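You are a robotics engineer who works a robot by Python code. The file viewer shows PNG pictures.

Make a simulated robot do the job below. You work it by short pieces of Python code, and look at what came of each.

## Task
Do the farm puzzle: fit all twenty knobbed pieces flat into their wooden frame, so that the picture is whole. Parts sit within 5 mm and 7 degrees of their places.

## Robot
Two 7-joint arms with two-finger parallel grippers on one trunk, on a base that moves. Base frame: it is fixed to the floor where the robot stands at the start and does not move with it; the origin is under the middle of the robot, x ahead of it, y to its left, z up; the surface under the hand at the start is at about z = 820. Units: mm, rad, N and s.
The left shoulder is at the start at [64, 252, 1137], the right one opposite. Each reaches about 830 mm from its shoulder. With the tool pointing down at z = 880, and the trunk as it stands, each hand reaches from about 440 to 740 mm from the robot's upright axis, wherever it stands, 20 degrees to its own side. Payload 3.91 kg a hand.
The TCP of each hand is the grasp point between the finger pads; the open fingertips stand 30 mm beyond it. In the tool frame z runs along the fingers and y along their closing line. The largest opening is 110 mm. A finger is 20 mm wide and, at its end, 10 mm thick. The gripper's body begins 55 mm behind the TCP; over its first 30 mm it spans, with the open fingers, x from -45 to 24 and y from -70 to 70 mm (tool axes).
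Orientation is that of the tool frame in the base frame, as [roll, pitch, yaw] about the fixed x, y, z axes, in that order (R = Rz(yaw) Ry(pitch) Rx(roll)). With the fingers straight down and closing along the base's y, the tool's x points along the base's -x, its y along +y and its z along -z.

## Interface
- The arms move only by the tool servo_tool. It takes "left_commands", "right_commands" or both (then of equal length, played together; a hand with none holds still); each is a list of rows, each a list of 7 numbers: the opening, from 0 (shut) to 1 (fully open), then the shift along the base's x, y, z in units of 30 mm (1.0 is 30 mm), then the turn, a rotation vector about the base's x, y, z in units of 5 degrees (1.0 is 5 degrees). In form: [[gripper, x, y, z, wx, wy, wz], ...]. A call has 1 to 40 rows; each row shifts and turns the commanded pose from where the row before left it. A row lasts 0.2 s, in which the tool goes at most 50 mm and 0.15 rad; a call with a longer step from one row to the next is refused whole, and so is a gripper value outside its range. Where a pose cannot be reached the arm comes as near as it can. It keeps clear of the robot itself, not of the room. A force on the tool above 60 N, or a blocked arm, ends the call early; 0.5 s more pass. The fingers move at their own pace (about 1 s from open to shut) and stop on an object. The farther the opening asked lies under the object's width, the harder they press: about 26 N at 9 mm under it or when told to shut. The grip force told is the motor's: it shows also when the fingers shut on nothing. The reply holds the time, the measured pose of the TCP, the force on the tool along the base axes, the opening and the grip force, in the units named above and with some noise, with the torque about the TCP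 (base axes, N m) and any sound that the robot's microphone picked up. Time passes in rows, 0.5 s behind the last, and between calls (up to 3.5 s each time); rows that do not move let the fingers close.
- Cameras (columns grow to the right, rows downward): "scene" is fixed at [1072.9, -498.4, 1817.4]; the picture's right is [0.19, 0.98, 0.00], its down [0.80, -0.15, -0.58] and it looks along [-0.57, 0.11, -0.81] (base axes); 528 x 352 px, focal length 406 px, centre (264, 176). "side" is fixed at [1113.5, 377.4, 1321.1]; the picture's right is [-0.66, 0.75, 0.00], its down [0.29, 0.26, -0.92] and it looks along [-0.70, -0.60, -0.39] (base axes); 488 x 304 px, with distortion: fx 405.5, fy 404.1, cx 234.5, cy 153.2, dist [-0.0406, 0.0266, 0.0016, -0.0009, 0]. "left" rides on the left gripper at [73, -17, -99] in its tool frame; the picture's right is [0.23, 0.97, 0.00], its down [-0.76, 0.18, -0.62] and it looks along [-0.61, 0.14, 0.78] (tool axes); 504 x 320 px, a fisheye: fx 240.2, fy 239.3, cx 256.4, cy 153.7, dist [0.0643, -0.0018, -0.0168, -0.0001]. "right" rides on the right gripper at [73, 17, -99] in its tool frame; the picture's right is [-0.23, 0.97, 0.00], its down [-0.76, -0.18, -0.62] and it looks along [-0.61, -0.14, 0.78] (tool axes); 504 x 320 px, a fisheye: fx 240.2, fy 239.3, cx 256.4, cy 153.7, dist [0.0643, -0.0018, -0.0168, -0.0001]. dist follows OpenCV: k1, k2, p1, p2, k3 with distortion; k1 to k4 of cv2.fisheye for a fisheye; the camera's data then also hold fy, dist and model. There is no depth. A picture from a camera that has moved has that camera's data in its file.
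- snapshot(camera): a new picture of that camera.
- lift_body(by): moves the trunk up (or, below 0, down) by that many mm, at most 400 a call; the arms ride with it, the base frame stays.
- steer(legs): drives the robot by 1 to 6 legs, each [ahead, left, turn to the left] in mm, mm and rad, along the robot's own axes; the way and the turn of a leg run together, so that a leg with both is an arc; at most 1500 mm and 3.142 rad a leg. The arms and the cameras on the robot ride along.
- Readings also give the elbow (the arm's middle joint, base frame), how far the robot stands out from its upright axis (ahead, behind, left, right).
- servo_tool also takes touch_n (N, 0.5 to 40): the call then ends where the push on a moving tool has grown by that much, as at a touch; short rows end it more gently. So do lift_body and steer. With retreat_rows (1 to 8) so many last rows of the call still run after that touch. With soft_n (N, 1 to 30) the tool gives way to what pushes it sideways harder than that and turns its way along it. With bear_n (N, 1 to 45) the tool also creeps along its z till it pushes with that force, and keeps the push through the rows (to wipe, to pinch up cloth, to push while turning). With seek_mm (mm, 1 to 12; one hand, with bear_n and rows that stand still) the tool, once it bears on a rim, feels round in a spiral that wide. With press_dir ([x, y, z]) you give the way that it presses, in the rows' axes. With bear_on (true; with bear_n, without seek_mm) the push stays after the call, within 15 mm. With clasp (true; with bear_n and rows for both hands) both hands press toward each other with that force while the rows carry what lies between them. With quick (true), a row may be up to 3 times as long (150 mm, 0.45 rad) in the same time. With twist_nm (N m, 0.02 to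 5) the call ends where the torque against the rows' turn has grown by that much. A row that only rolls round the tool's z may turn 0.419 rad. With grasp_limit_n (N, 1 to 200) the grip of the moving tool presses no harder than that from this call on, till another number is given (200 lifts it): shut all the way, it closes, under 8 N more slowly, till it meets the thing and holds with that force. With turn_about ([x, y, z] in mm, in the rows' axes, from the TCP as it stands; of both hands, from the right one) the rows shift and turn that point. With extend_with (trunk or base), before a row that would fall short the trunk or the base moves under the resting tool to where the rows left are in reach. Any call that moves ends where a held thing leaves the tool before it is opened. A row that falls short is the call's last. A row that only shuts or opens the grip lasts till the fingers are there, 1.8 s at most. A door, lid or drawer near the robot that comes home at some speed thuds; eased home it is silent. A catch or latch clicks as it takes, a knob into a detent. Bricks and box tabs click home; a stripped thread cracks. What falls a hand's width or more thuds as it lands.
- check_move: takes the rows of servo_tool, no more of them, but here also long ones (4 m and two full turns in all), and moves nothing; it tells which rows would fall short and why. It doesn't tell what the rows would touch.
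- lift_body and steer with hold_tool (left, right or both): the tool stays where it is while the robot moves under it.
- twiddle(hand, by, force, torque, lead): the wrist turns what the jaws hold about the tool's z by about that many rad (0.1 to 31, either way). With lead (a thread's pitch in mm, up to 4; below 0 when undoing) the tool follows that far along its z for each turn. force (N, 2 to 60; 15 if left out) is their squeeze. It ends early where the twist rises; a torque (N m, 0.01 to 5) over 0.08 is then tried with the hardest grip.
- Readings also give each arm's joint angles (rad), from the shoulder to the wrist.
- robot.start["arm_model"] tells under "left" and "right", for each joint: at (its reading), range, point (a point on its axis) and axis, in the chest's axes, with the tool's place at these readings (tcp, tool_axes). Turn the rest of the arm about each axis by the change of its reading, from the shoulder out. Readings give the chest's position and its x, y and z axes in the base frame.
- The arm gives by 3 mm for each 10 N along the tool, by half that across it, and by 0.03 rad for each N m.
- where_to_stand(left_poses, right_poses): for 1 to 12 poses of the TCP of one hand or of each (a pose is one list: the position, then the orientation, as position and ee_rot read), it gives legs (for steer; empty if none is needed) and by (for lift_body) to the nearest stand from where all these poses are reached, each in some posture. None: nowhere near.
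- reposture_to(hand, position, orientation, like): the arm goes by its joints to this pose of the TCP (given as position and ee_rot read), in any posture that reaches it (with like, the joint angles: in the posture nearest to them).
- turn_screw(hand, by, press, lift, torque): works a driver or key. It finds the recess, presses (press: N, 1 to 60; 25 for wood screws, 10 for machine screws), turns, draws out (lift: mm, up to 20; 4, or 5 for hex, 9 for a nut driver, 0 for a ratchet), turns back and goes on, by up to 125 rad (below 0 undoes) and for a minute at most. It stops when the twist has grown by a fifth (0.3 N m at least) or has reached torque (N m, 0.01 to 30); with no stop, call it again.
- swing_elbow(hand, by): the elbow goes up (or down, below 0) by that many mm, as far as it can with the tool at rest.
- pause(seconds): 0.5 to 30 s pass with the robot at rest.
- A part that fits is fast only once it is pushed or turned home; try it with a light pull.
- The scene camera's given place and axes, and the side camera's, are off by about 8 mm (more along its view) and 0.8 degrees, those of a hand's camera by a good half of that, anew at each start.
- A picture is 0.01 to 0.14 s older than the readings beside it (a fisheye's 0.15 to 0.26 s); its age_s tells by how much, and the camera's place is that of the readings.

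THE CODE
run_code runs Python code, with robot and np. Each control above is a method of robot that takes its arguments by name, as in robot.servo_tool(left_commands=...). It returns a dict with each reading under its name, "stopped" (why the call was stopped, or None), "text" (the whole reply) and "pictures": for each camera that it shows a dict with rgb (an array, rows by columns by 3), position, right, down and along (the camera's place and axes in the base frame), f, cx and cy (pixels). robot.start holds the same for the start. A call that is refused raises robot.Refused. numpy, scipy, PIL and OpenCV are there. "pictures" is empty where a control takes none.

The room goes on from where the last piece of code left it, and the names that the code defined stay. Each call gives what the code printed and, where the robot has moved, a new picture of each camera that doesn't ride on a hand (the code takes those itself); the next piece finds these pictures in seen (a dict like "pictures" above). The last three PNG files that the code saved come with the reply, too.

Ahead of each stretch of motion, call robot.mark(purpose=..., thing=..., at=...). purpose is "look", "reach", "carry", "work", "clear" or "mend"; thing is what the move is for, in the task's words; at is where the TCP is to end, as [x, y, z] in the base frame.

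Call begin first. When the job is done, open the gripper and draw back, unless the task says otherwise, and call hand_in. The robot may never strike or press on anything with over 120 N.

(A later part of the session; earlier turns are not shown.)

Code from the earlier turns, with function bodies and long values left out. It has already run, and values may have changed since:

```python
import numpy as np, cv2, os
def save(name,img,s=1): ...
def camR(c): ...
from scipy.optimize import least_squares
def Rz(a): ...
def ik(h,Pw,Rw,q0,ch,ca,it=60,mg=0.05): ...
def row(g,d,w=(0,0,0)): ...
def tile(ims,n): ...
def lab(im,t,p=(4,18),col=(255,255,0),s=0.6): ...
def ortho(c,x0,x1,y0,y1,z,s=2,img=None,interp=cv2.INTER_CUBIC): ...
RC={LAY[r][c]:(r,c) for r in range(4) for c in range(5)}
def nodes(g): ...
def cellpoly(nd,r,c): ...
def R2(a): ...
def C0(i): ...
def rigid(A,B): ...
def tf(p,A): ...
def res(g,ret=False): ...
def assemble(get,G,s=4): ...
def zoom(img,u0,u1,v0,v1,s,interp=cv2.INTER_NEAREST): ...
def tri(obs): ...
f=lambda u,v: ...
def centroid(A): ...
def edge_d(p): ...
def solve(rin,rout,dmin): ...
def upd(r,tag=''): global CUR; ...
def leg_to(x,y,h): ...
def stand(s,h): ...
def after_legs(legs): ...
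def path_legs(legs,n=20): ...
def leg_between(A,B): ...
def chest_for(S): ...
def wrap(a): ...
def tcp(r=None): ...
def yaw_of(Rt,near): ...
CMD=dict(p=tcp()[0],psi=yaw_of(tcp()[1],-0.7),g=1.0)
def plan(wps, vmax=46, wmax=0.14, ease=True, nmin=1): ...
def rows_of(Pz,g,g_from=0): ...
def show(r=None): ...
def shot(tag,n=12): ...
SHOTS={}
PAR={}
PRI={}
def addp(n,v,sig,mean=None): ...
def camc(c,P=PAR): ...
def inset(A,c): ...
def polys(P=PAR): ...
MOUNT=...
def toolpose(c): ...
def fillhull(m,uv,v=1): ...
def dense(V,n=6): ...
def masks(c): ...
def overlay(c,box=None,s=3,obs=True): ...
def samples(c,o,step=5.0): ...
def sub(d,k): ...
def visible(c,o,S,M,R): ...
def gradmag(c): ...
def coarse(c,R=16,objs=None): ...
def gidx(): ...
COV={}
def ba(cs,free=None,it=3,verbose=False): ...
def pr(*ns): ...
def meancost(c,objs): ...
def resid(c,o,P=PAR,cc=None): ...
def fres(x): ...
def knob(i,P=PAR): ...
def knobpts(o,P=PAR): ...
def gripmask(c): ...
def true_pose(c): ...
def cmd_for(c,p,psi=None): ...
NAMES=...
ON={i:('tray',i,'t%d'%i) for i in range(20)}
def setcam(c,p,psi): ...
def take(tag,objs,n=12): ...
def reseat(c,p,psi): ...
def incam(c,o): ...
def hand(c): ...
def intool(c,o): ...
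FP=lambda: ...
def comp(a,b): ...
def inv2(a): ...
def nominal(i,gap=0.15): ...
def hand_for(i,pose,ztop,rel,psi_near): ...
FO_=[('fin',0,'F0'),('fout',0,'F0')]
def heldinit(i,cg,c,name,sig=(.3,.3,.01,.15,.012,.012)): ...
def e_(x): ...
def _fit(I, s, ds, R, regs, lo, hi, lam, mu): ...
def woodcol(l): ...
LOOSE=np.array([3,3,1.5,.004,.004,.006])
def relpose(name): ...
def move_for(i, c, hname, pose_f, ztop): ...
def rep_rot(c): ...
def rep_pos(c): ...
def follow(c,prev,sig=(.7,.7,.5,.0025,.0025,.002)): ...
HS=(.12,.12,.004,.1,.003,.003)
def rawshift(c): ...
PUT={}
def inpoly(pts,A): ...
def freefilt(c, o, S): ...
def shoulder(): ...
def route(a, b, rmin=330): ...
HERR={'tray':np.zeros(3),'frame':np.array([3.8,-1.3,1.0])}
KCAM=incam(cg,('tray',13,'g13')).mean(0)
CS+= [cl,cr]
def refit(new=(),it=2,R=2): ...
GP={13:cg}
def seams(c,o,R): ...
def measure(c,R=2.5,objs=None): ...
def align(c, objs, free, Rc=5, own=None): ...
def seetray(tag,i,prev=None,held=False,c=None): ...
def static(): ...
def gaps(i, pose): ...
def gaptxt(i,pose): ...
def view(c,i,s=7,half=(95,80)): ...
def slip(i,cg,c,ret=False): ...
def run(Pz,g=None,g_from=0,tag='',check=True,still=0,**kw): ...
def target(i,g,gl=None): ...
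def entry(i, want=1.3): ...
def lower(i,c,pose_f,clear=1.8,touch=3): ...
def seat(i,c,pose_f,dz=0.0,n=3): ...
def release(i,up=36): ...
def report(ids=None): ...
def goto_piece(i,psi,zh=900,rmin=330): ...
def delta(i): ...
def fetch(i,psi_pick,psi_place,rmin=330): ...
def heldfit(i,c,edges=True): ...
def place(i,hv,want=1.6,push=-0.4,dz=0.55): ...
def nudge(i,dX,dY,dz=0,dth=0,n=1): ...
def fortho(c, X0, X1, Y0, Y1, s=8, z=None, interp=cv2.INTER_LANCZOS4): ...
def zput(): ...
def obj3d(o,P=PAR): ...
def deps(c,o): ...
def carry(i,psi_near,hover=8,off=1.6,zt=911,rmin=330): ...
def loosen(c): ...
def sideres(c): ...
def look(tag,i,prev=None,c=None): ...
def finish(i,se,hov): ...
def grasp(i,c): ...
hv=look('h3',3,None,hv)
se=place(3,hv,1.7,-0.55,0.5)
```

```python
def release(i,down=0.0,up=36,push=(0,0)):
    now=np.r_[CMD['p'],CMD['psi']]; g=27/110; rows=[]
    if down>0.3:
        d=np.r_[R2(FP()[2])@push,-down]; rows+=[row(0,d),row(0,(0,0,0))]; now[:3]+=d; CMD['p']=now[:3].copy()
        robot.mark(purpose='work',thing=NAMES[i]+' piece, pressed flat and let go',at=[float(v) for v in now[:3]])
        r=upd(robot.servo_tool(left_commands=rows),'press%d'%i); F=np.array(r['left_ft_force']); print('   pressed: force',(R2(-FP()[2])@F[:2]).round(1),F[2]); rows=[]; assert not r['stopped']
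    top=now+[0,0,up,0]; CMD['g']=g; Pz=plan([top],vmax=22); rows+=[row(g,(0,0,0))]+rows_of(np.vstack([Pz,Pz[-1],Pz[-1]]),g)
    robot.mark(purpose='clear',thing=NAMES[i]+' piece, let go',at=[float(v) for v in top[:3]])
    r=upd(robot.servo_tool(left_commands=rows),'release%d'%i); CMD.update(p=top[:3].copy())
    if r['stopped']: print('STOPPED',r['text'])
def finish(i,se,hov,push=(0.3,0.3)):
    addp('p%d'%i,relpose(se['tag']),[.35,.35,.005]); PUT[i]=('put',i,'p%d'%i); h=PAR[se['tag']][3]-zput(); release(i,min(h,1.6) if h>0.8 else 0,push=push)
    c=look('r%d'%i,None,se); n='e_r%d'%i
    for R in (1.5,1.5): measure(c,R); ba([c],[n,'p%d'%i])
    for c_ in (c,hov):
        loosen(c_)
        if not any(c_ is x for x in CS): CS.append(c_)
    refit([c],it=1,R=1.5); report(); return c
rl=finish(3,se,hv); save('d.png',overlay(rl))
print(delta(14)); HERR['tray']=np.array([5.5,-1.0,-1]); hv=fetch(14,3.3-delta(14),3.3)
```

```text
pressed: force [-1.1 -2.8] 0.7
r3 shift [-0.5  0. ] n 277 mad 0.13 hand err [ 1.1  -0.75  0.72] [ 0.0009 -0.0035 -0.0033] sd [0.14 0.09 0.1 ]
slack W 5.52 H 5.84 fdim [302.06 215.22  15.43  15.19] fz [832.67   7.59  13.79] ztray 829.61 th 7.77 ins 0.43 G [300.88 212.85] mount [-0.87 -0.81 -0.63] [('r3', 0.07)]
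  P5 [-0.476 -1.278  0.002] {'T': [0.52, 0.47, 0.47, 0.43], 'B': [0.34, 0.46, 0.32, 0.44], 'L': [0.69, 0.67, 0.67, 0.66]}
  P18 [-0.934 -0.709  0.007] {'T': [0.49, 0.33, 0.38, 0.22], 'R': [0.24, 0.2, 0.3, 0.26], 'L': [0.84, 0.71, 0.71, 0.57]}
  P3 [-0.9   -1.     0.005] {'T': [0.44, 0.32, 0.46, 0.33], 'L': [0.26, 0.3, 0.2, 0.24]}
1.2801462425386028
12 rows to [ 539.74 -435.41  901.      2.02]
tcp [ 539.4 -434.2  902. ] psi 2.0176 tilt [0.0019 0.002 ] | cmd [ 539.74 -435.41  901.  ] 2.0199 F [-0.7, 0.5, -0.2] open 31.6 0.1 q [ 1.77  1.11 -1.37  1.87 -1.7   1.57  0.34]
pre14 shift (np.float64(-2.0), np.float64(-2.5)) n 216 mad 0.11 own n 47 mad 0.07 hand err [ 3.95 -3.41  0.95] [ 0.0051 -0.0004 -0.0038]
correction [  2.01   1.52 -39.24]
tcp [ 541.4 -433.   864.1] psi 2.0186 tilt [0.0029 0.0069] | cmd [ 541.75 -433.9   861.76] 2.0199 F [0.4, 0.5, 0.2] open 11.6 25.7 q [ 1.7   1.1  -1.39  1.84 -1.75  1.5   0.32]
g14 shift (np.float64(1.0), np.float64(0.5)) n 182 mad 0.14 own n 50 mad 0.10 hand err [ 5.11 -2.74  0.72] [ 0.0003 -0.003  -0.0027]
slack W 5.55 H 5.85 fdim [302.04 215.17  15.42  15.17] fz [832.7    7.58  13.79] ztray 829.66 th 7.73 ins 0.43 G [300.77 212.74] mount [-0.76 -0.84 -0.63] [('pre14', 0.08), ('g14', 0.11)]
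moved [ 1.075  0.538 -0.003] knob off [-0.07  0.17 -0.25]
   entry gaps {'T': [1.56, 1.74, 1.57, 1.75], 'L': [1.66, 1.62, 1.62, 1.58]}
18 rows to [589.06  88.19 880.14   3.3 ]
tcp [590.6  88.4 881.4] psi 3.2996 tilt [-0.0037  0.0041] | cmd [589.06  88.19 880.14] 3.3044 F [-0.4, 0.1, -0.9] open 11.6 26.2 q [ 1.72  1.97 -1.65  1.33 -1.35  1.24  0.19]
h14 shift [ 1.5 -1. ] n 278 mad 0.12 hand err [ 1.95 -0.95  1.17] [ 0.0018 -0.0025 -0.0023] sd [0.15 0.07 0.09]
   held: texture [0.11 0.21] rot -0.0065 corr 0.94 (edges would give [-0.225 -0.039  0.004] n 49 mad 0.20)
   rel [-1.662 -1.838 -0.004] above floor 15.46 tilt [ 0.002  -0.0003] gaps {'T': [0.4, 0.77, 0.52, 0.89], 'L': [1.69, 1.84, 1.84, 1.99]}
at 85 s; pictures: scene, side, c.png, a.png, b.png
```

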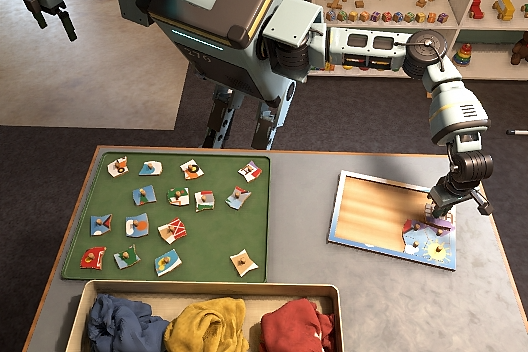

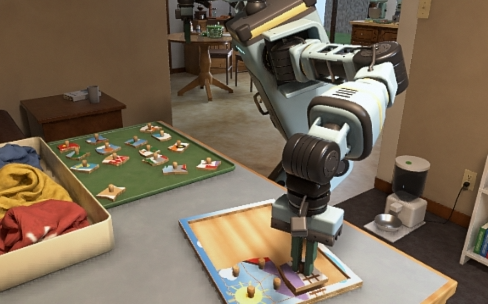

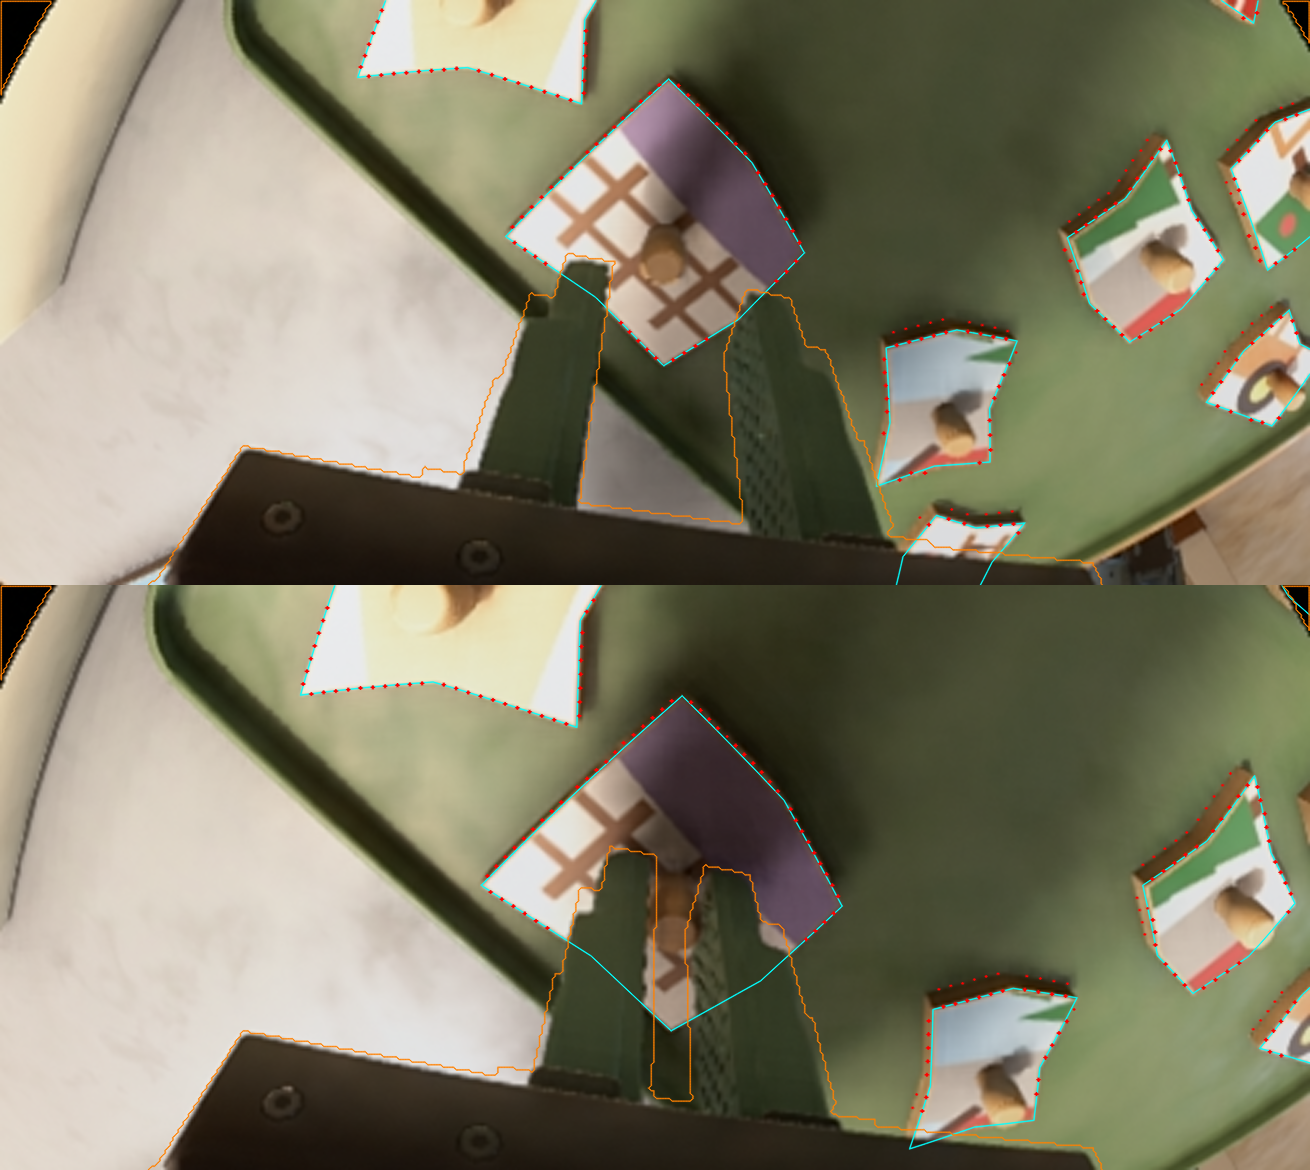

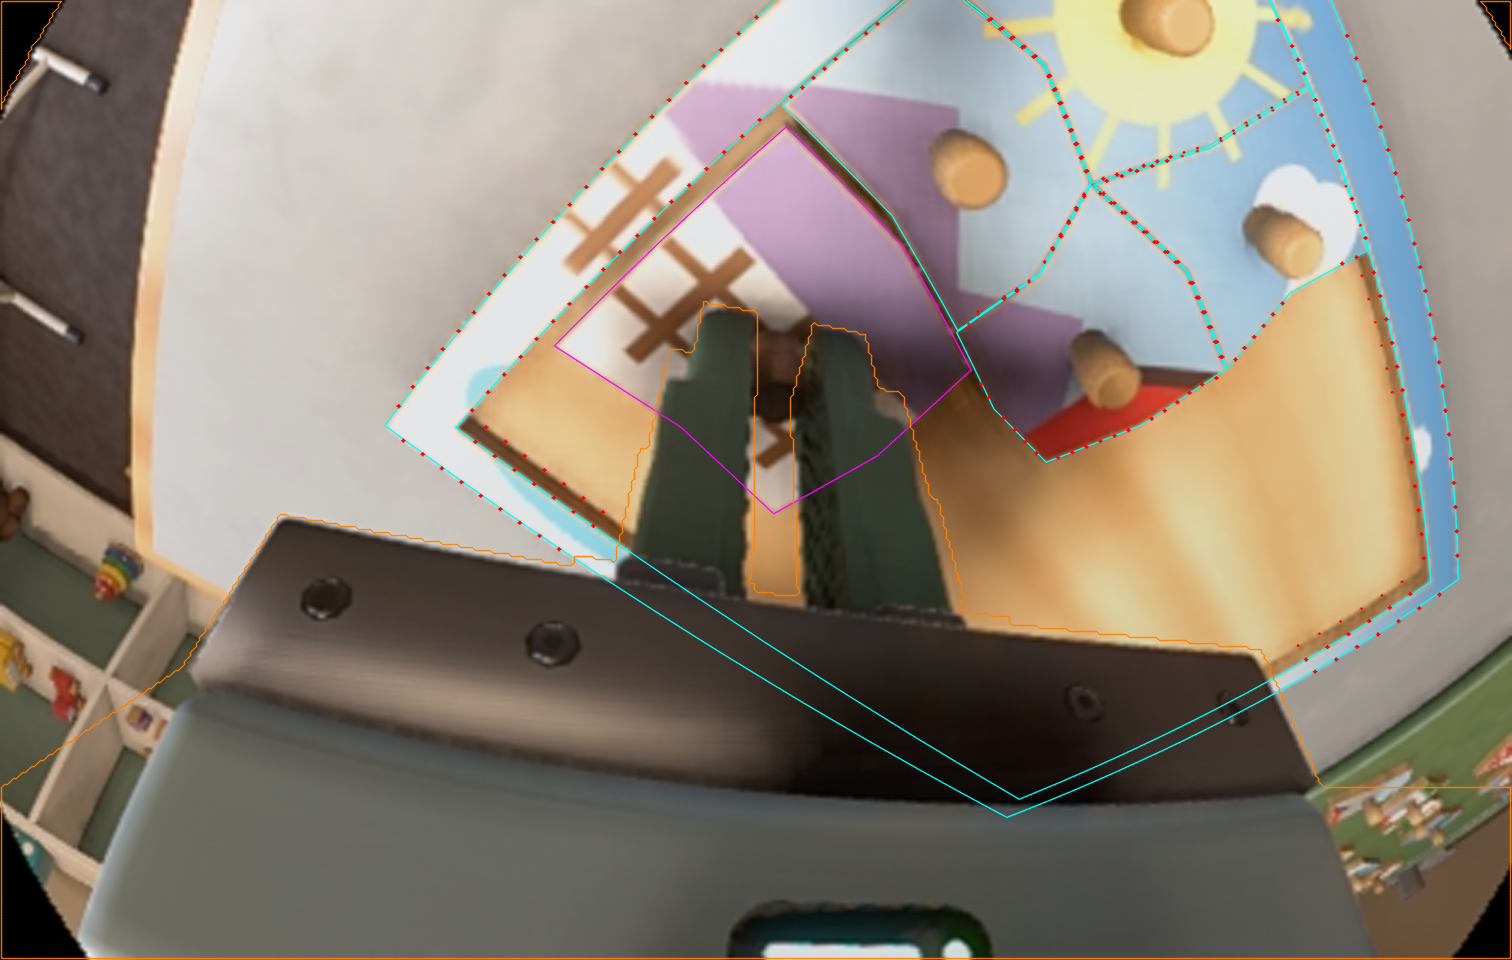

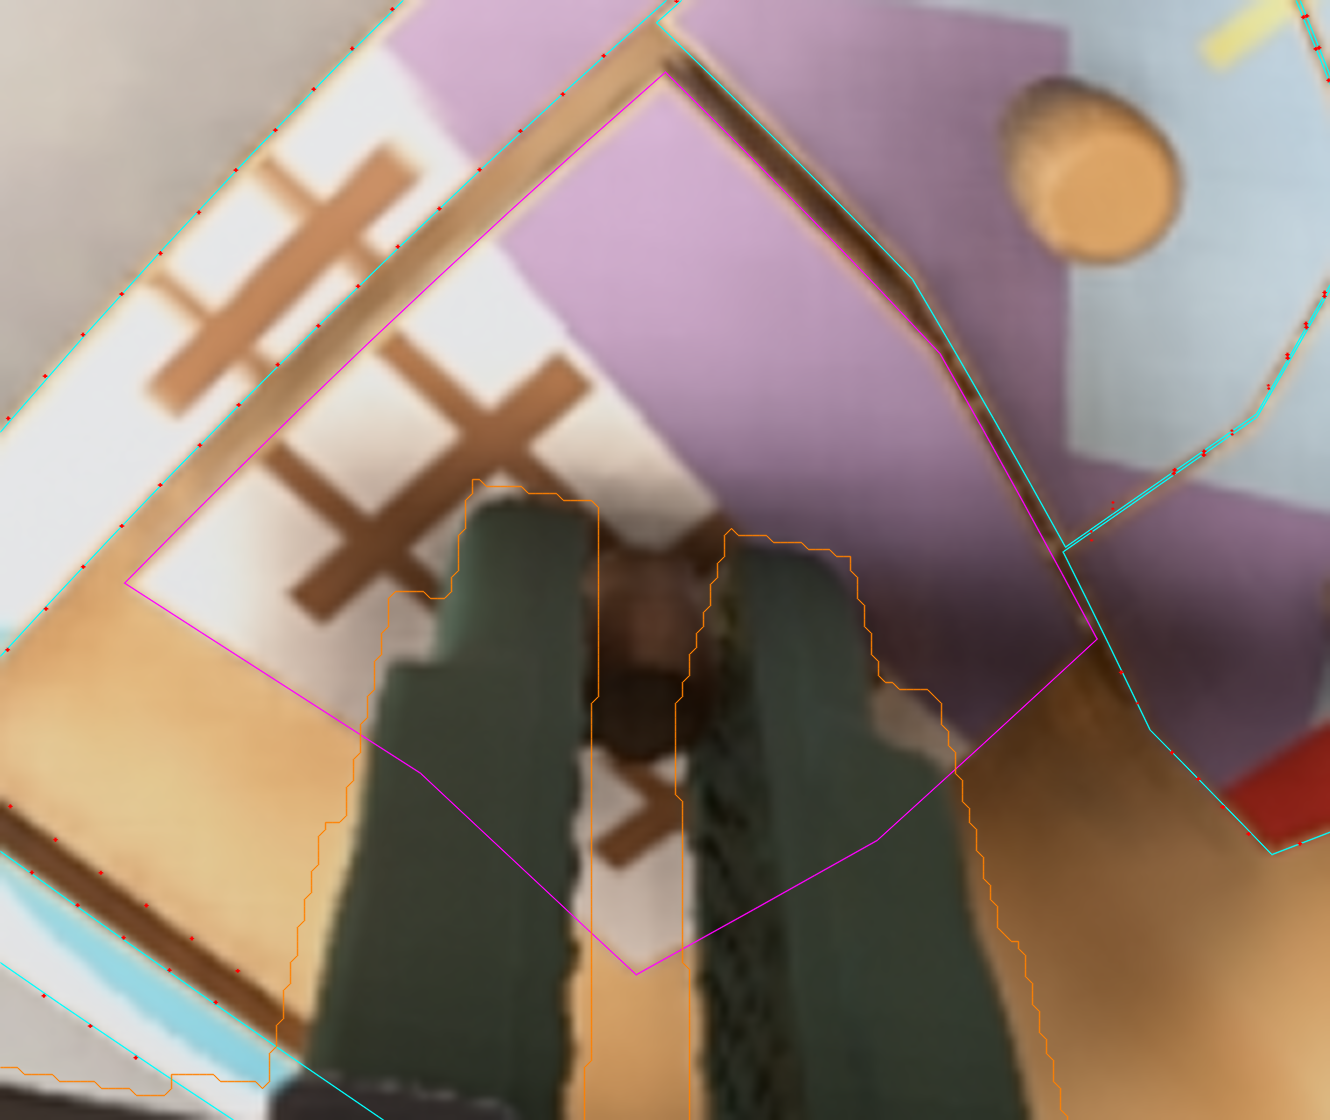

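```python
def put(i,hv,want=1.7,push=-0.55):
    se=place(i,hv,want,push,0.3)
    G_=gaps(i,relpose(se['tag']))
    assert se['tag'][0]=='s' and PAR[se['tag']][3]-zput()<2.5 and G_['T'].min()<0.75 and G_['L'].min()<0.75,'check the seat'
    rl=finish(i,se,hv); save('d.png',overlay(rl)); return rl
rl=put(14,hv)
print(delta(17)); HERR['tray']=np.array([6,-0.5,-0.5]); hv=fetch(17,3.3-delta(17),3.3)
```

```text
entry gaps {'T': [1.66, 1.85, 1.66, 1.85], 'L': [1.75, 1.71, 1.71, 1.68]}
tcp [588.5  90.  868. ] psi 3.3106 tilt [0.0005 0.0027] | cmd [588.14  88.77 866.88] 3.3100 F [0.0, -0.2, -0.2] open 11.6 26.1 q [ 1.72  1.96 -1.69  1.32 -1.34  1.2   0.19]
l14 shift [0.  0.5] n 279 mad 0.17 hand err [ 1.39 -0.3   1.47] [-0.0006  0.0002 -0.0038] sd [0.13 0.07 0.08]
   held: texture [0.09 0.21] rot -0.0057 corr 0.94 
   rel [-3.577e+00 -1.398e+00  3.000e-03] above floor 2.50 tilt [0.0017 0.0001] gaps {'T': [2.54, 2.65, 2.53, 2.64], 'L': [1.51, 1.4, 1.4, 1.28]}
   seat step [3.15650136 1.8787268 ] [-2.1952e+00 -1.0000e-04]
tcp [590.7  89.6 866. ] psi 3.3076 tilt [-0.0044  0.0019] | cmd [591.79  89.11 864.68] 3.3099 F [-3.3, -1.8, 1.4] open 11.6 26.0 q [ 1.72  1.95 -1.7   1.3  -1.33  1.2   0.18]
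   force in frame axes [-1.7 -2.9] 1.67 torque [-0.01, 0.06, -0.04]
s14 shift [-0.5 -0.5] n 281 mad 0.17 hand err [ 0.62 -0.71  1.8 ] [ 0.0006  0.0002 -0.0017] sd [0.13 0.07 0.08]
   held: texture [0.09 0.2 ] rot -0.0048 corr 0.94 
   rel [-0.92  -0.298  0.002] above floor 0.64 tilt [-0.0002  0.0007] gaps {'T': [-0.2, -0.05, 0.1, 0.25], 'L': [0.37, 0.3, 0.3, 0.22]}
r14 shift [2.  0.5] n 301 mad 0.15 hand err [ 2.32 -0.43  1.88] [ 0.0013 -0.0011 -0.0023] sd [0.17 0.09 0.1 ]
slack W 6.07 H 6.13 fdim [302.45 215.38  15.35  15.21] fz [832.75   7.65  13.53] ztray 829.72 th 7.72 ins 0.47 G [301.09 213.01] mount [-0.74 -0.88 -0.62] [('r14', 0.1)]
  P18 [-0.958 -0.747  0.006] {'T': [0.51, 0.39, 0.42, 0.3], 'R': [0.24, 0.25, 0.36, 0.37], 'B': [0.5, 0.44, 0.39, 0.33], 'L': [0.85, 0.74, 0.74, 0.63]}
  P3 [-0.983 -1.1    0.006] {'T': [0.57, 0.43, 0.57, 0.43], 'L': [0.37, 0.36, 0.25, 0.24]}
  P14 [-1.353 -0.796  0.004] {'T': [0.33, 0.39, 0.44, 0.5], 'L': [0.92, 0.8, 0.8, 0.67]}
-0.843121104968684
18 rows to [ 580.42 -659.41  900.5     4.14]
tcp [ 579.3 -659.8  900.8] psi 4.1486 tilt [-0.002   0.0036] | cmd [ 580.42 -659.41  900.5 ] 4.1431 F [0.5, -0.2, -0.3] open 31.8 0.1 q [ 1.86  0.37 -1.33  0.95 -1.81  1.62  2.28]
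pre17 shift (np.float64(-0.5), np.float64(0.0)) n 219 mad 0.21 own n 38 mad 0.18 hand err [ 5.68 -0.94  0.64] [ 0.0062 -0.0014 -0.0089]
correction [  0.78   0.8  -38.34]
tcp [ 580.9 -659.   863.8] psi 4.1456 tilt [-0.0027 -0.0054] | cmd [ 581.2  -658.61  862.16] 4.1431 F [0.3, 0.6, 0.3] open 11.9 25.5 q [ 1.8   0.36 -1.34  0.92 -1.83  1.55  2.26]
g17 shift (np.float64(-0.5), np.float64(-1.0)) n 172 mad 0.15 own n 38 mad 0.09 hand err [ 6.32 -0.14  0.83] [0.     0.0014 0.0015]
slack W 6.06 H 5.93 fdim [302.44 215.36  15.35  15.21] fz [832.81   7.65  13.52] ztray 829.75 th 7.72 ins 0.46 G [301.   213.13] mount [-0.7  -0.93 -0.67] [('pre17', 0.12), ('g17', 0.12)]
moved [ 0.2    0.012 -0.001] knob off [-0.78  0.22  0.25]
   entry gaps {'T': [1.58, 1.7, 1.57, 1.69], 'B': [2.94, 2.92, 2.92, 2.89], 'L': [1.63, 1.61, 1.61, 1.59]}
24 rows to [539.93 116.   880.9    3.31]
tcp [541.  116.3 881. ] psi 3.3056 tilt [-0.0027 -0.0021] | cmd [539.93 116.   880.9 ] 3.3056 F [-0.2, 0.2, -0.6] open 11.9 26.1 q [ 1.74  2.11 -1.7   1.43 -1.35  1.21  0.15]
h17 shift [0.  0.5] n 238 mad 0.12 hand err [ 2.13 -0.65  1.7 ] [ 0.0034  0.0029 -0.0026] sd [0.15 0.08 0.08]
   held: texture [-0.04  0.63] rot -0.0025 corr 0.95 (edges would give [ 0.017 -0.023 -0.   ] n 37 mad 0.13)
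   rel [-3.39  -0.667  0.   ] above floor 16.23 tilt [0.0027 0.0024] gaps {'T': [1.83, 1.96, 2.02, 2.15], 'B': [2.55, 2.53, 2.53, 2.52], 'L': [0.68, 0.67, 0.67, 0.66]}
at 102 s; pictures: scene, side, c.png, a.png, b.png
```

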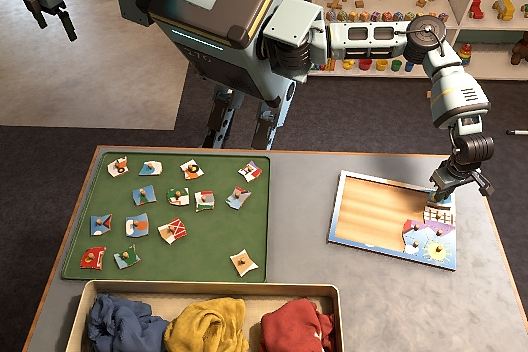

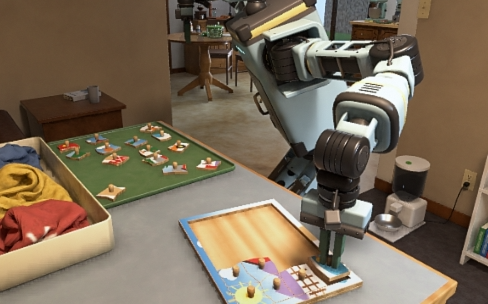

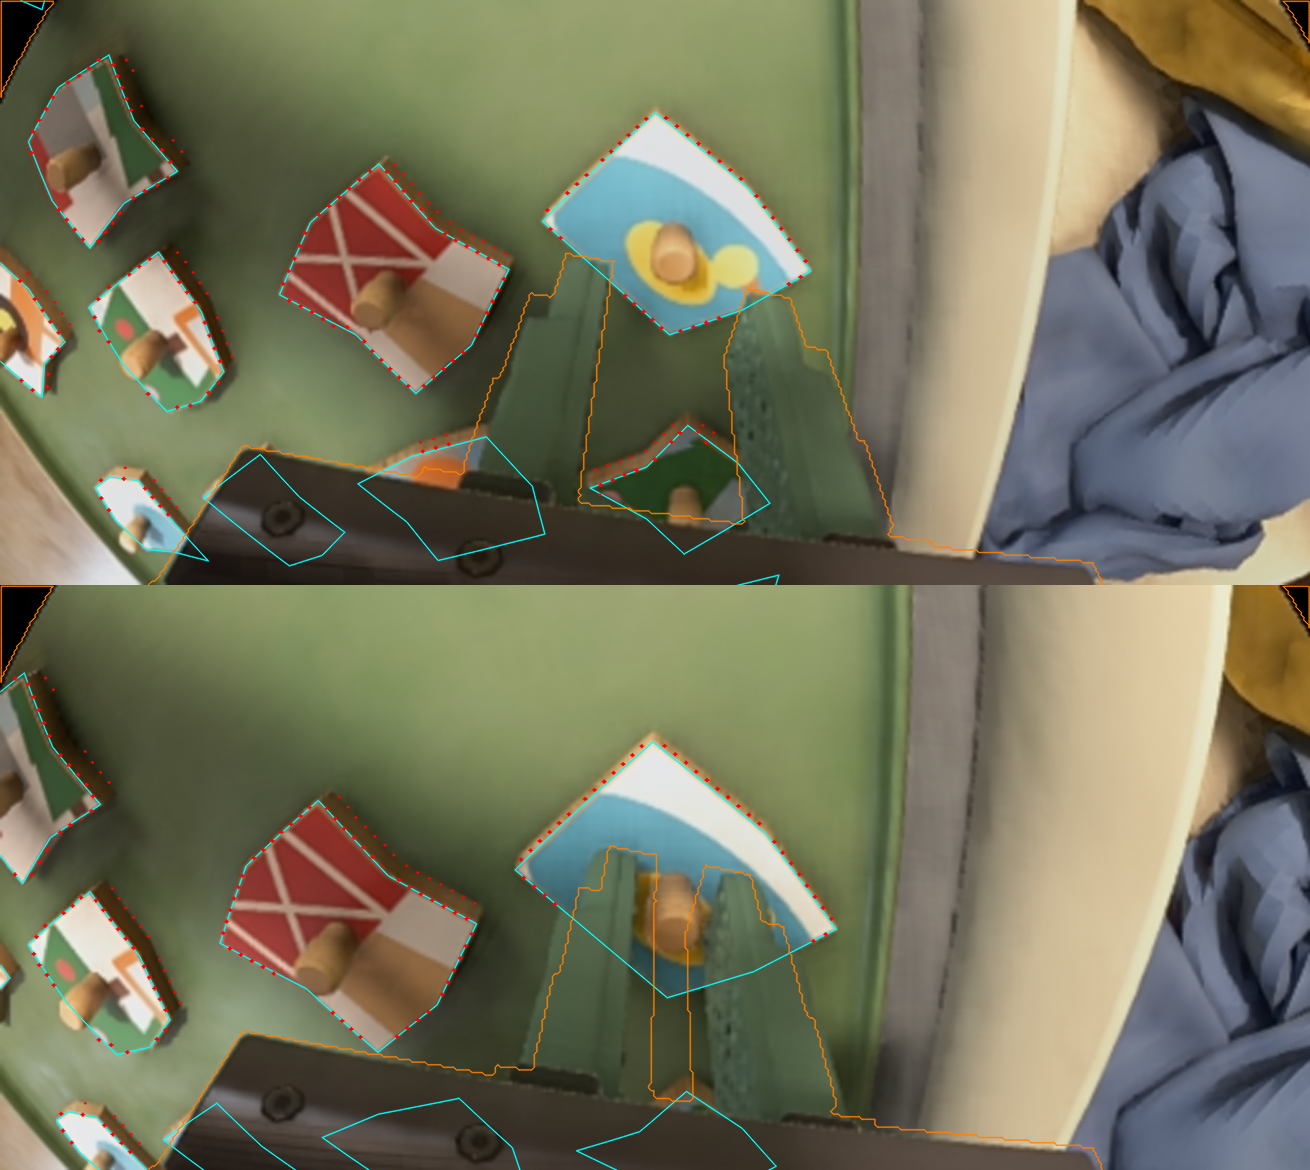

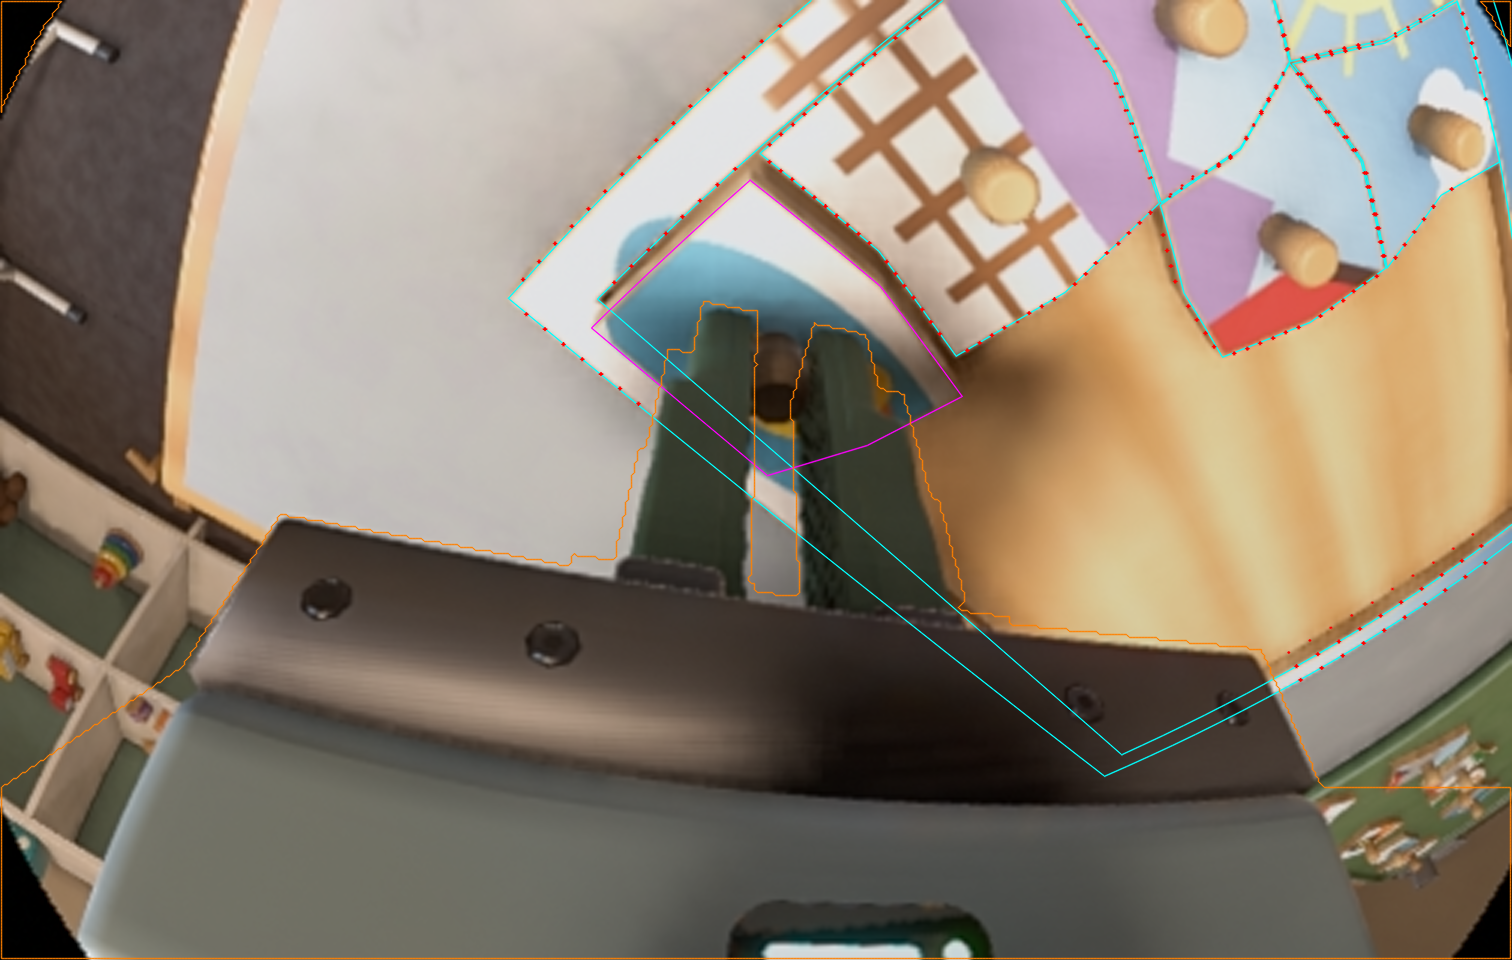

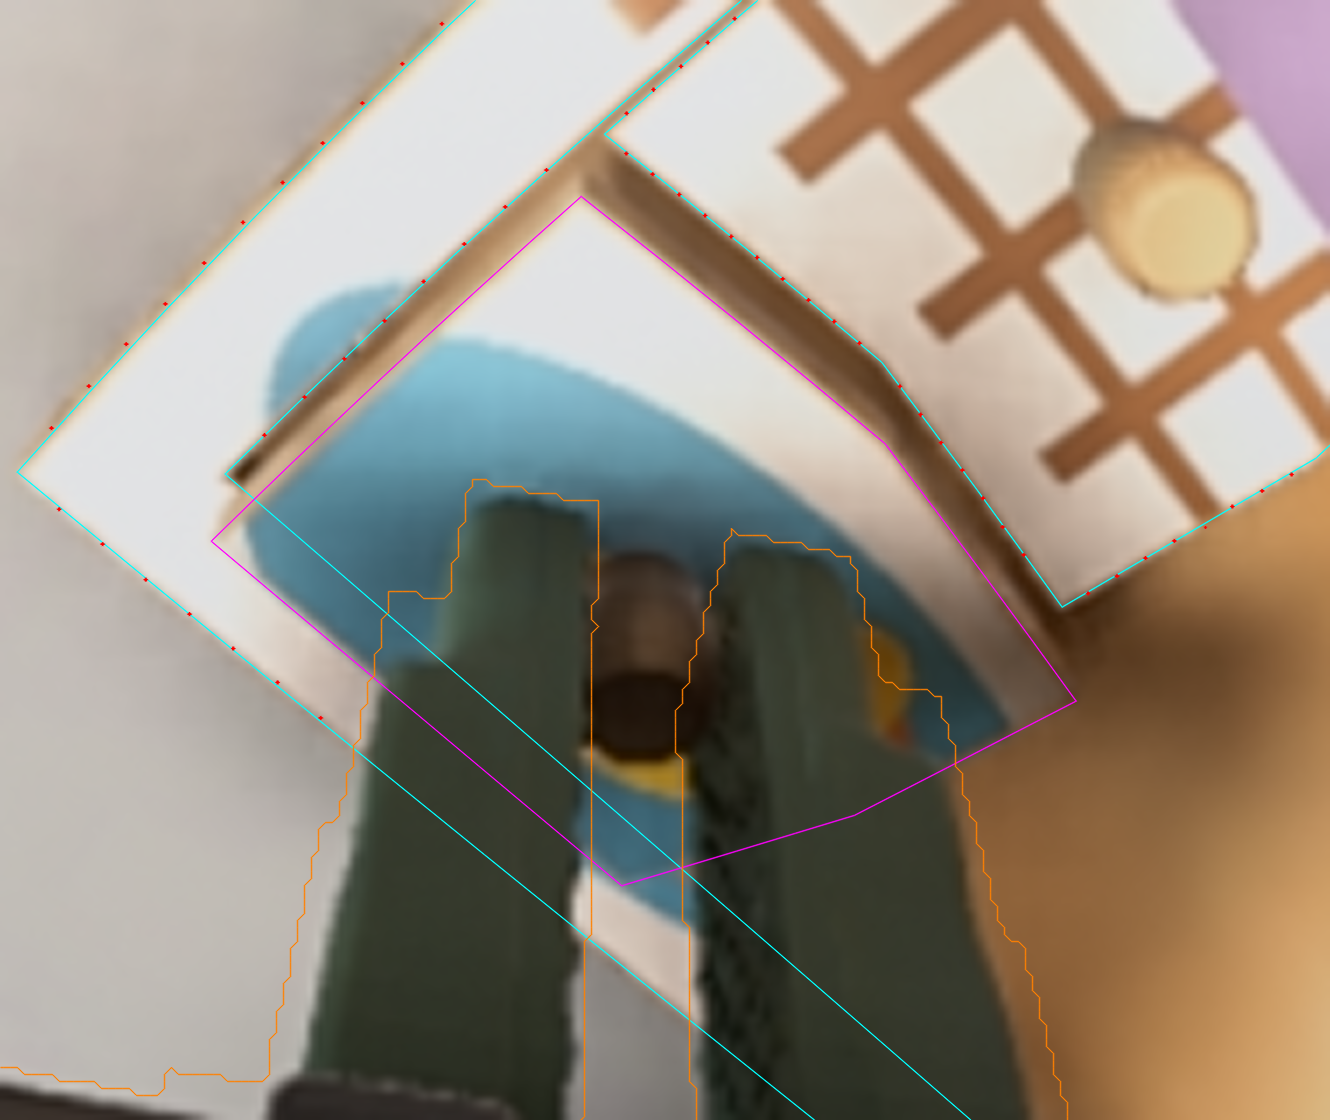

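```python
def target(i,g,gl=None):
    gl=g if gl is None else gl
    def e(p):
        G_=gaps(i,p); return np.r_[(G_['T']-g)/.2,(G_['L']-gl)/.2,np.minimum(G_['T']-g,0)/.12,np.minimum(G_['L']-gl,0)/.12,p[2]/.0015]
    return least_squares(e,nominal(i,0.25),x_scale=[1,1,.02]).x
def mids(i,want):
    G_=gaps(i,target(i,0.0)); r,c_=RC[i]
    return (min(want+.4,G_['B'].min()/2) if r==3 else want),(min(want+.4,G_['R'].min()/2) if c_==4 else want)
def entry(i,want=1.7):
    p=target(i,*mids(i,want)); print('   entry gaps',gaptxt(i,p)); return p
def final(i,push):
    r,c_=RC[i]; g,gl=mids(i,1.7); return target(i,min(g,1.7) if r==3 else push,min(gl,1.7) if c_==4 else push)
def place(i,hv,want=1.7,push=-0.55,dz=0.3):
    r=lower(i,hv,entry(i,want),clear=2.2); lw=look('l%d'%i,i,hv)
    if r['stopped'] or PAR[lw['tag']][3]-zput()>4.5: view(lw,i); print('NOT DOWN'); return lw
    seat(i,lw,final(i,push),dz); se=look('s%d'%i,i,lw); view(se,i); return se
def put(i,hv,want=1.7,push=-0.55):
    se=place(i,hv,want,push,0.2); r,c_=RC[i]
    G_=gaps(i,relpose(se['tag']))
    assert se['tag'][0]=='s' and PAR[se['tag']][3]-zput()<2.5 and (r==3 or G_['T'].min()<0.8) and (c_==4 or G_['L'].min()<0.8),'check the seat'
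    rl=finish(i,se,hv,push=(0.25*(r<3),0.25*(c_<4))); save('d.png',overlay(rl)); return rl
rl=put(17,hv)
for j in PUT: print(j,'off its centred place',(PAR[PUT[j][2]]-np.r_[C0(j),0]).round(3))
```

```text
entry gaps {'T': [2.08, 2.21, 2.07, 2.2], 'B': [2.42, 2.41, 2.41, 2.41], 'L': [1.71, 1.7, 1.7, 1.69]}
tcp [540.8 115.3 867.6] psi 3.3056 tilt [-0.0027 -0.0021] | cmd [539.37 115.12 866.87] 3.3055 F [-0.2, -1.2, -0.5] open 11.9 25.4 q [ 1.74  2.1  -1.74  1.42 -1.34  1.17  0.15]
l17 shift [0.5 0.5] n 227 mad 0.13 hand err [ 2.69 -0.22  1.99] [ 0.0022  0.0035 -0.0031] sd [0.2  0.09 0.08]
   held: texture [-0.03  0.63] rot -0.0018 corr 0.96 
   rel [-3.214 -1.075 -0.   ] above floor 2.49 tilt [0.0028 0.0031] gaps {'T': [1.69, 1.84, 1.82, 1.96], 'B': [2.71, 2.71, 2.71, 2.71], 'L': [1.07, 1.07, 1.07, 1.08]}
   seat step [-0.04511774  1.59485036] [-2.2886e+00  1.4000e-03]
tcp [540.1 116.5 866.7] psi 3.3056 tilt [-0.0025 -0.003 ] | cmd [540.02 116.58 864.58] 3.3069 F [0.7, -0.4, 4.6] open 11.9 25.9 q [ 1.78  2.09 -1.77  1.41 -1.36  1.18  0.14]
   force in frame axes [ 0.  -0.2] 3.36 torque [-0.07, 0.02, 0.0]
s17 shift [-1.  -0.5] n 228 mad 0.13 hand err [ 2.33 -0.78  2.69] [ 0.0029  0.0035 -0.0049] sd [0.19 0.09 0.08]
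   held: texture [0.   0.62] rot 0.0009 corr 0.96 
   rel [-3.28e+00 -1.94e-01 -1.00e-03] above floor 0.91 tilt [0.0009 0.0031] gaps {'T': [1.61, 1.8, 1.95, 2.14], 'B': [2.62, 2.65, 2.65, 2.69], 'L': [0.16, 0.19, 0.19, 0.22]}
   pressed: force [-0.3 -1.8] 4.5
r17 shift [-0.5  0.5] n 250 mad 0.14 hand err [ 1.52 -0.97  1.58] [ 0.003  -0.0009 -0.0039] sd [0.18 0.09 0.09]
slack W 6.31 H 5.83 fdim [302.69 215.25  15.31  15.21] fz [832.84   7.69  13.43] ztray 829.77 th 7.71 ins 0.47 G [301.13 213.21] mount [-0.68 -0.96 -0.67] [('r17', 0.12)]
  P3 [-0.972 -1.183  0.007] {'T': [0.62, 0.44, 0.59, 0.41], 'L': [0.47, 0.42, 0.32, 0.27]}
  P14 [-1.397 -0.823  0.003] {'T': [0.35, 0.4, 0.44, 0.49], 'B': [2.53, 2.28, 2.21, 1.96], 'L': [0.93, 0.82, 0.82, 0.71]}
  P17 [-3.648 -0.509 -0.004] {'T': [1.96, 2.21, 2.28, 2.54], 'B': [2.09, 2.21, 2.21, 2.32], 'L': [0.4, 0.49, 0.49, 0.59]}
13 off its centred place [0.901 0.598 0.001]
5 off its centred place [1.069 0.798 0.002]
18 off its centred place [1.448 0.483 0.005]
3 off its centred place [1.47  1.024 0.007]
14 off its centred place [1.995 0.434 0.003]
17 off its centred place [ 0.694  0.749 -0.004]
at 108 s; pictures: scene, side, a.png, b.png, d.png
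```

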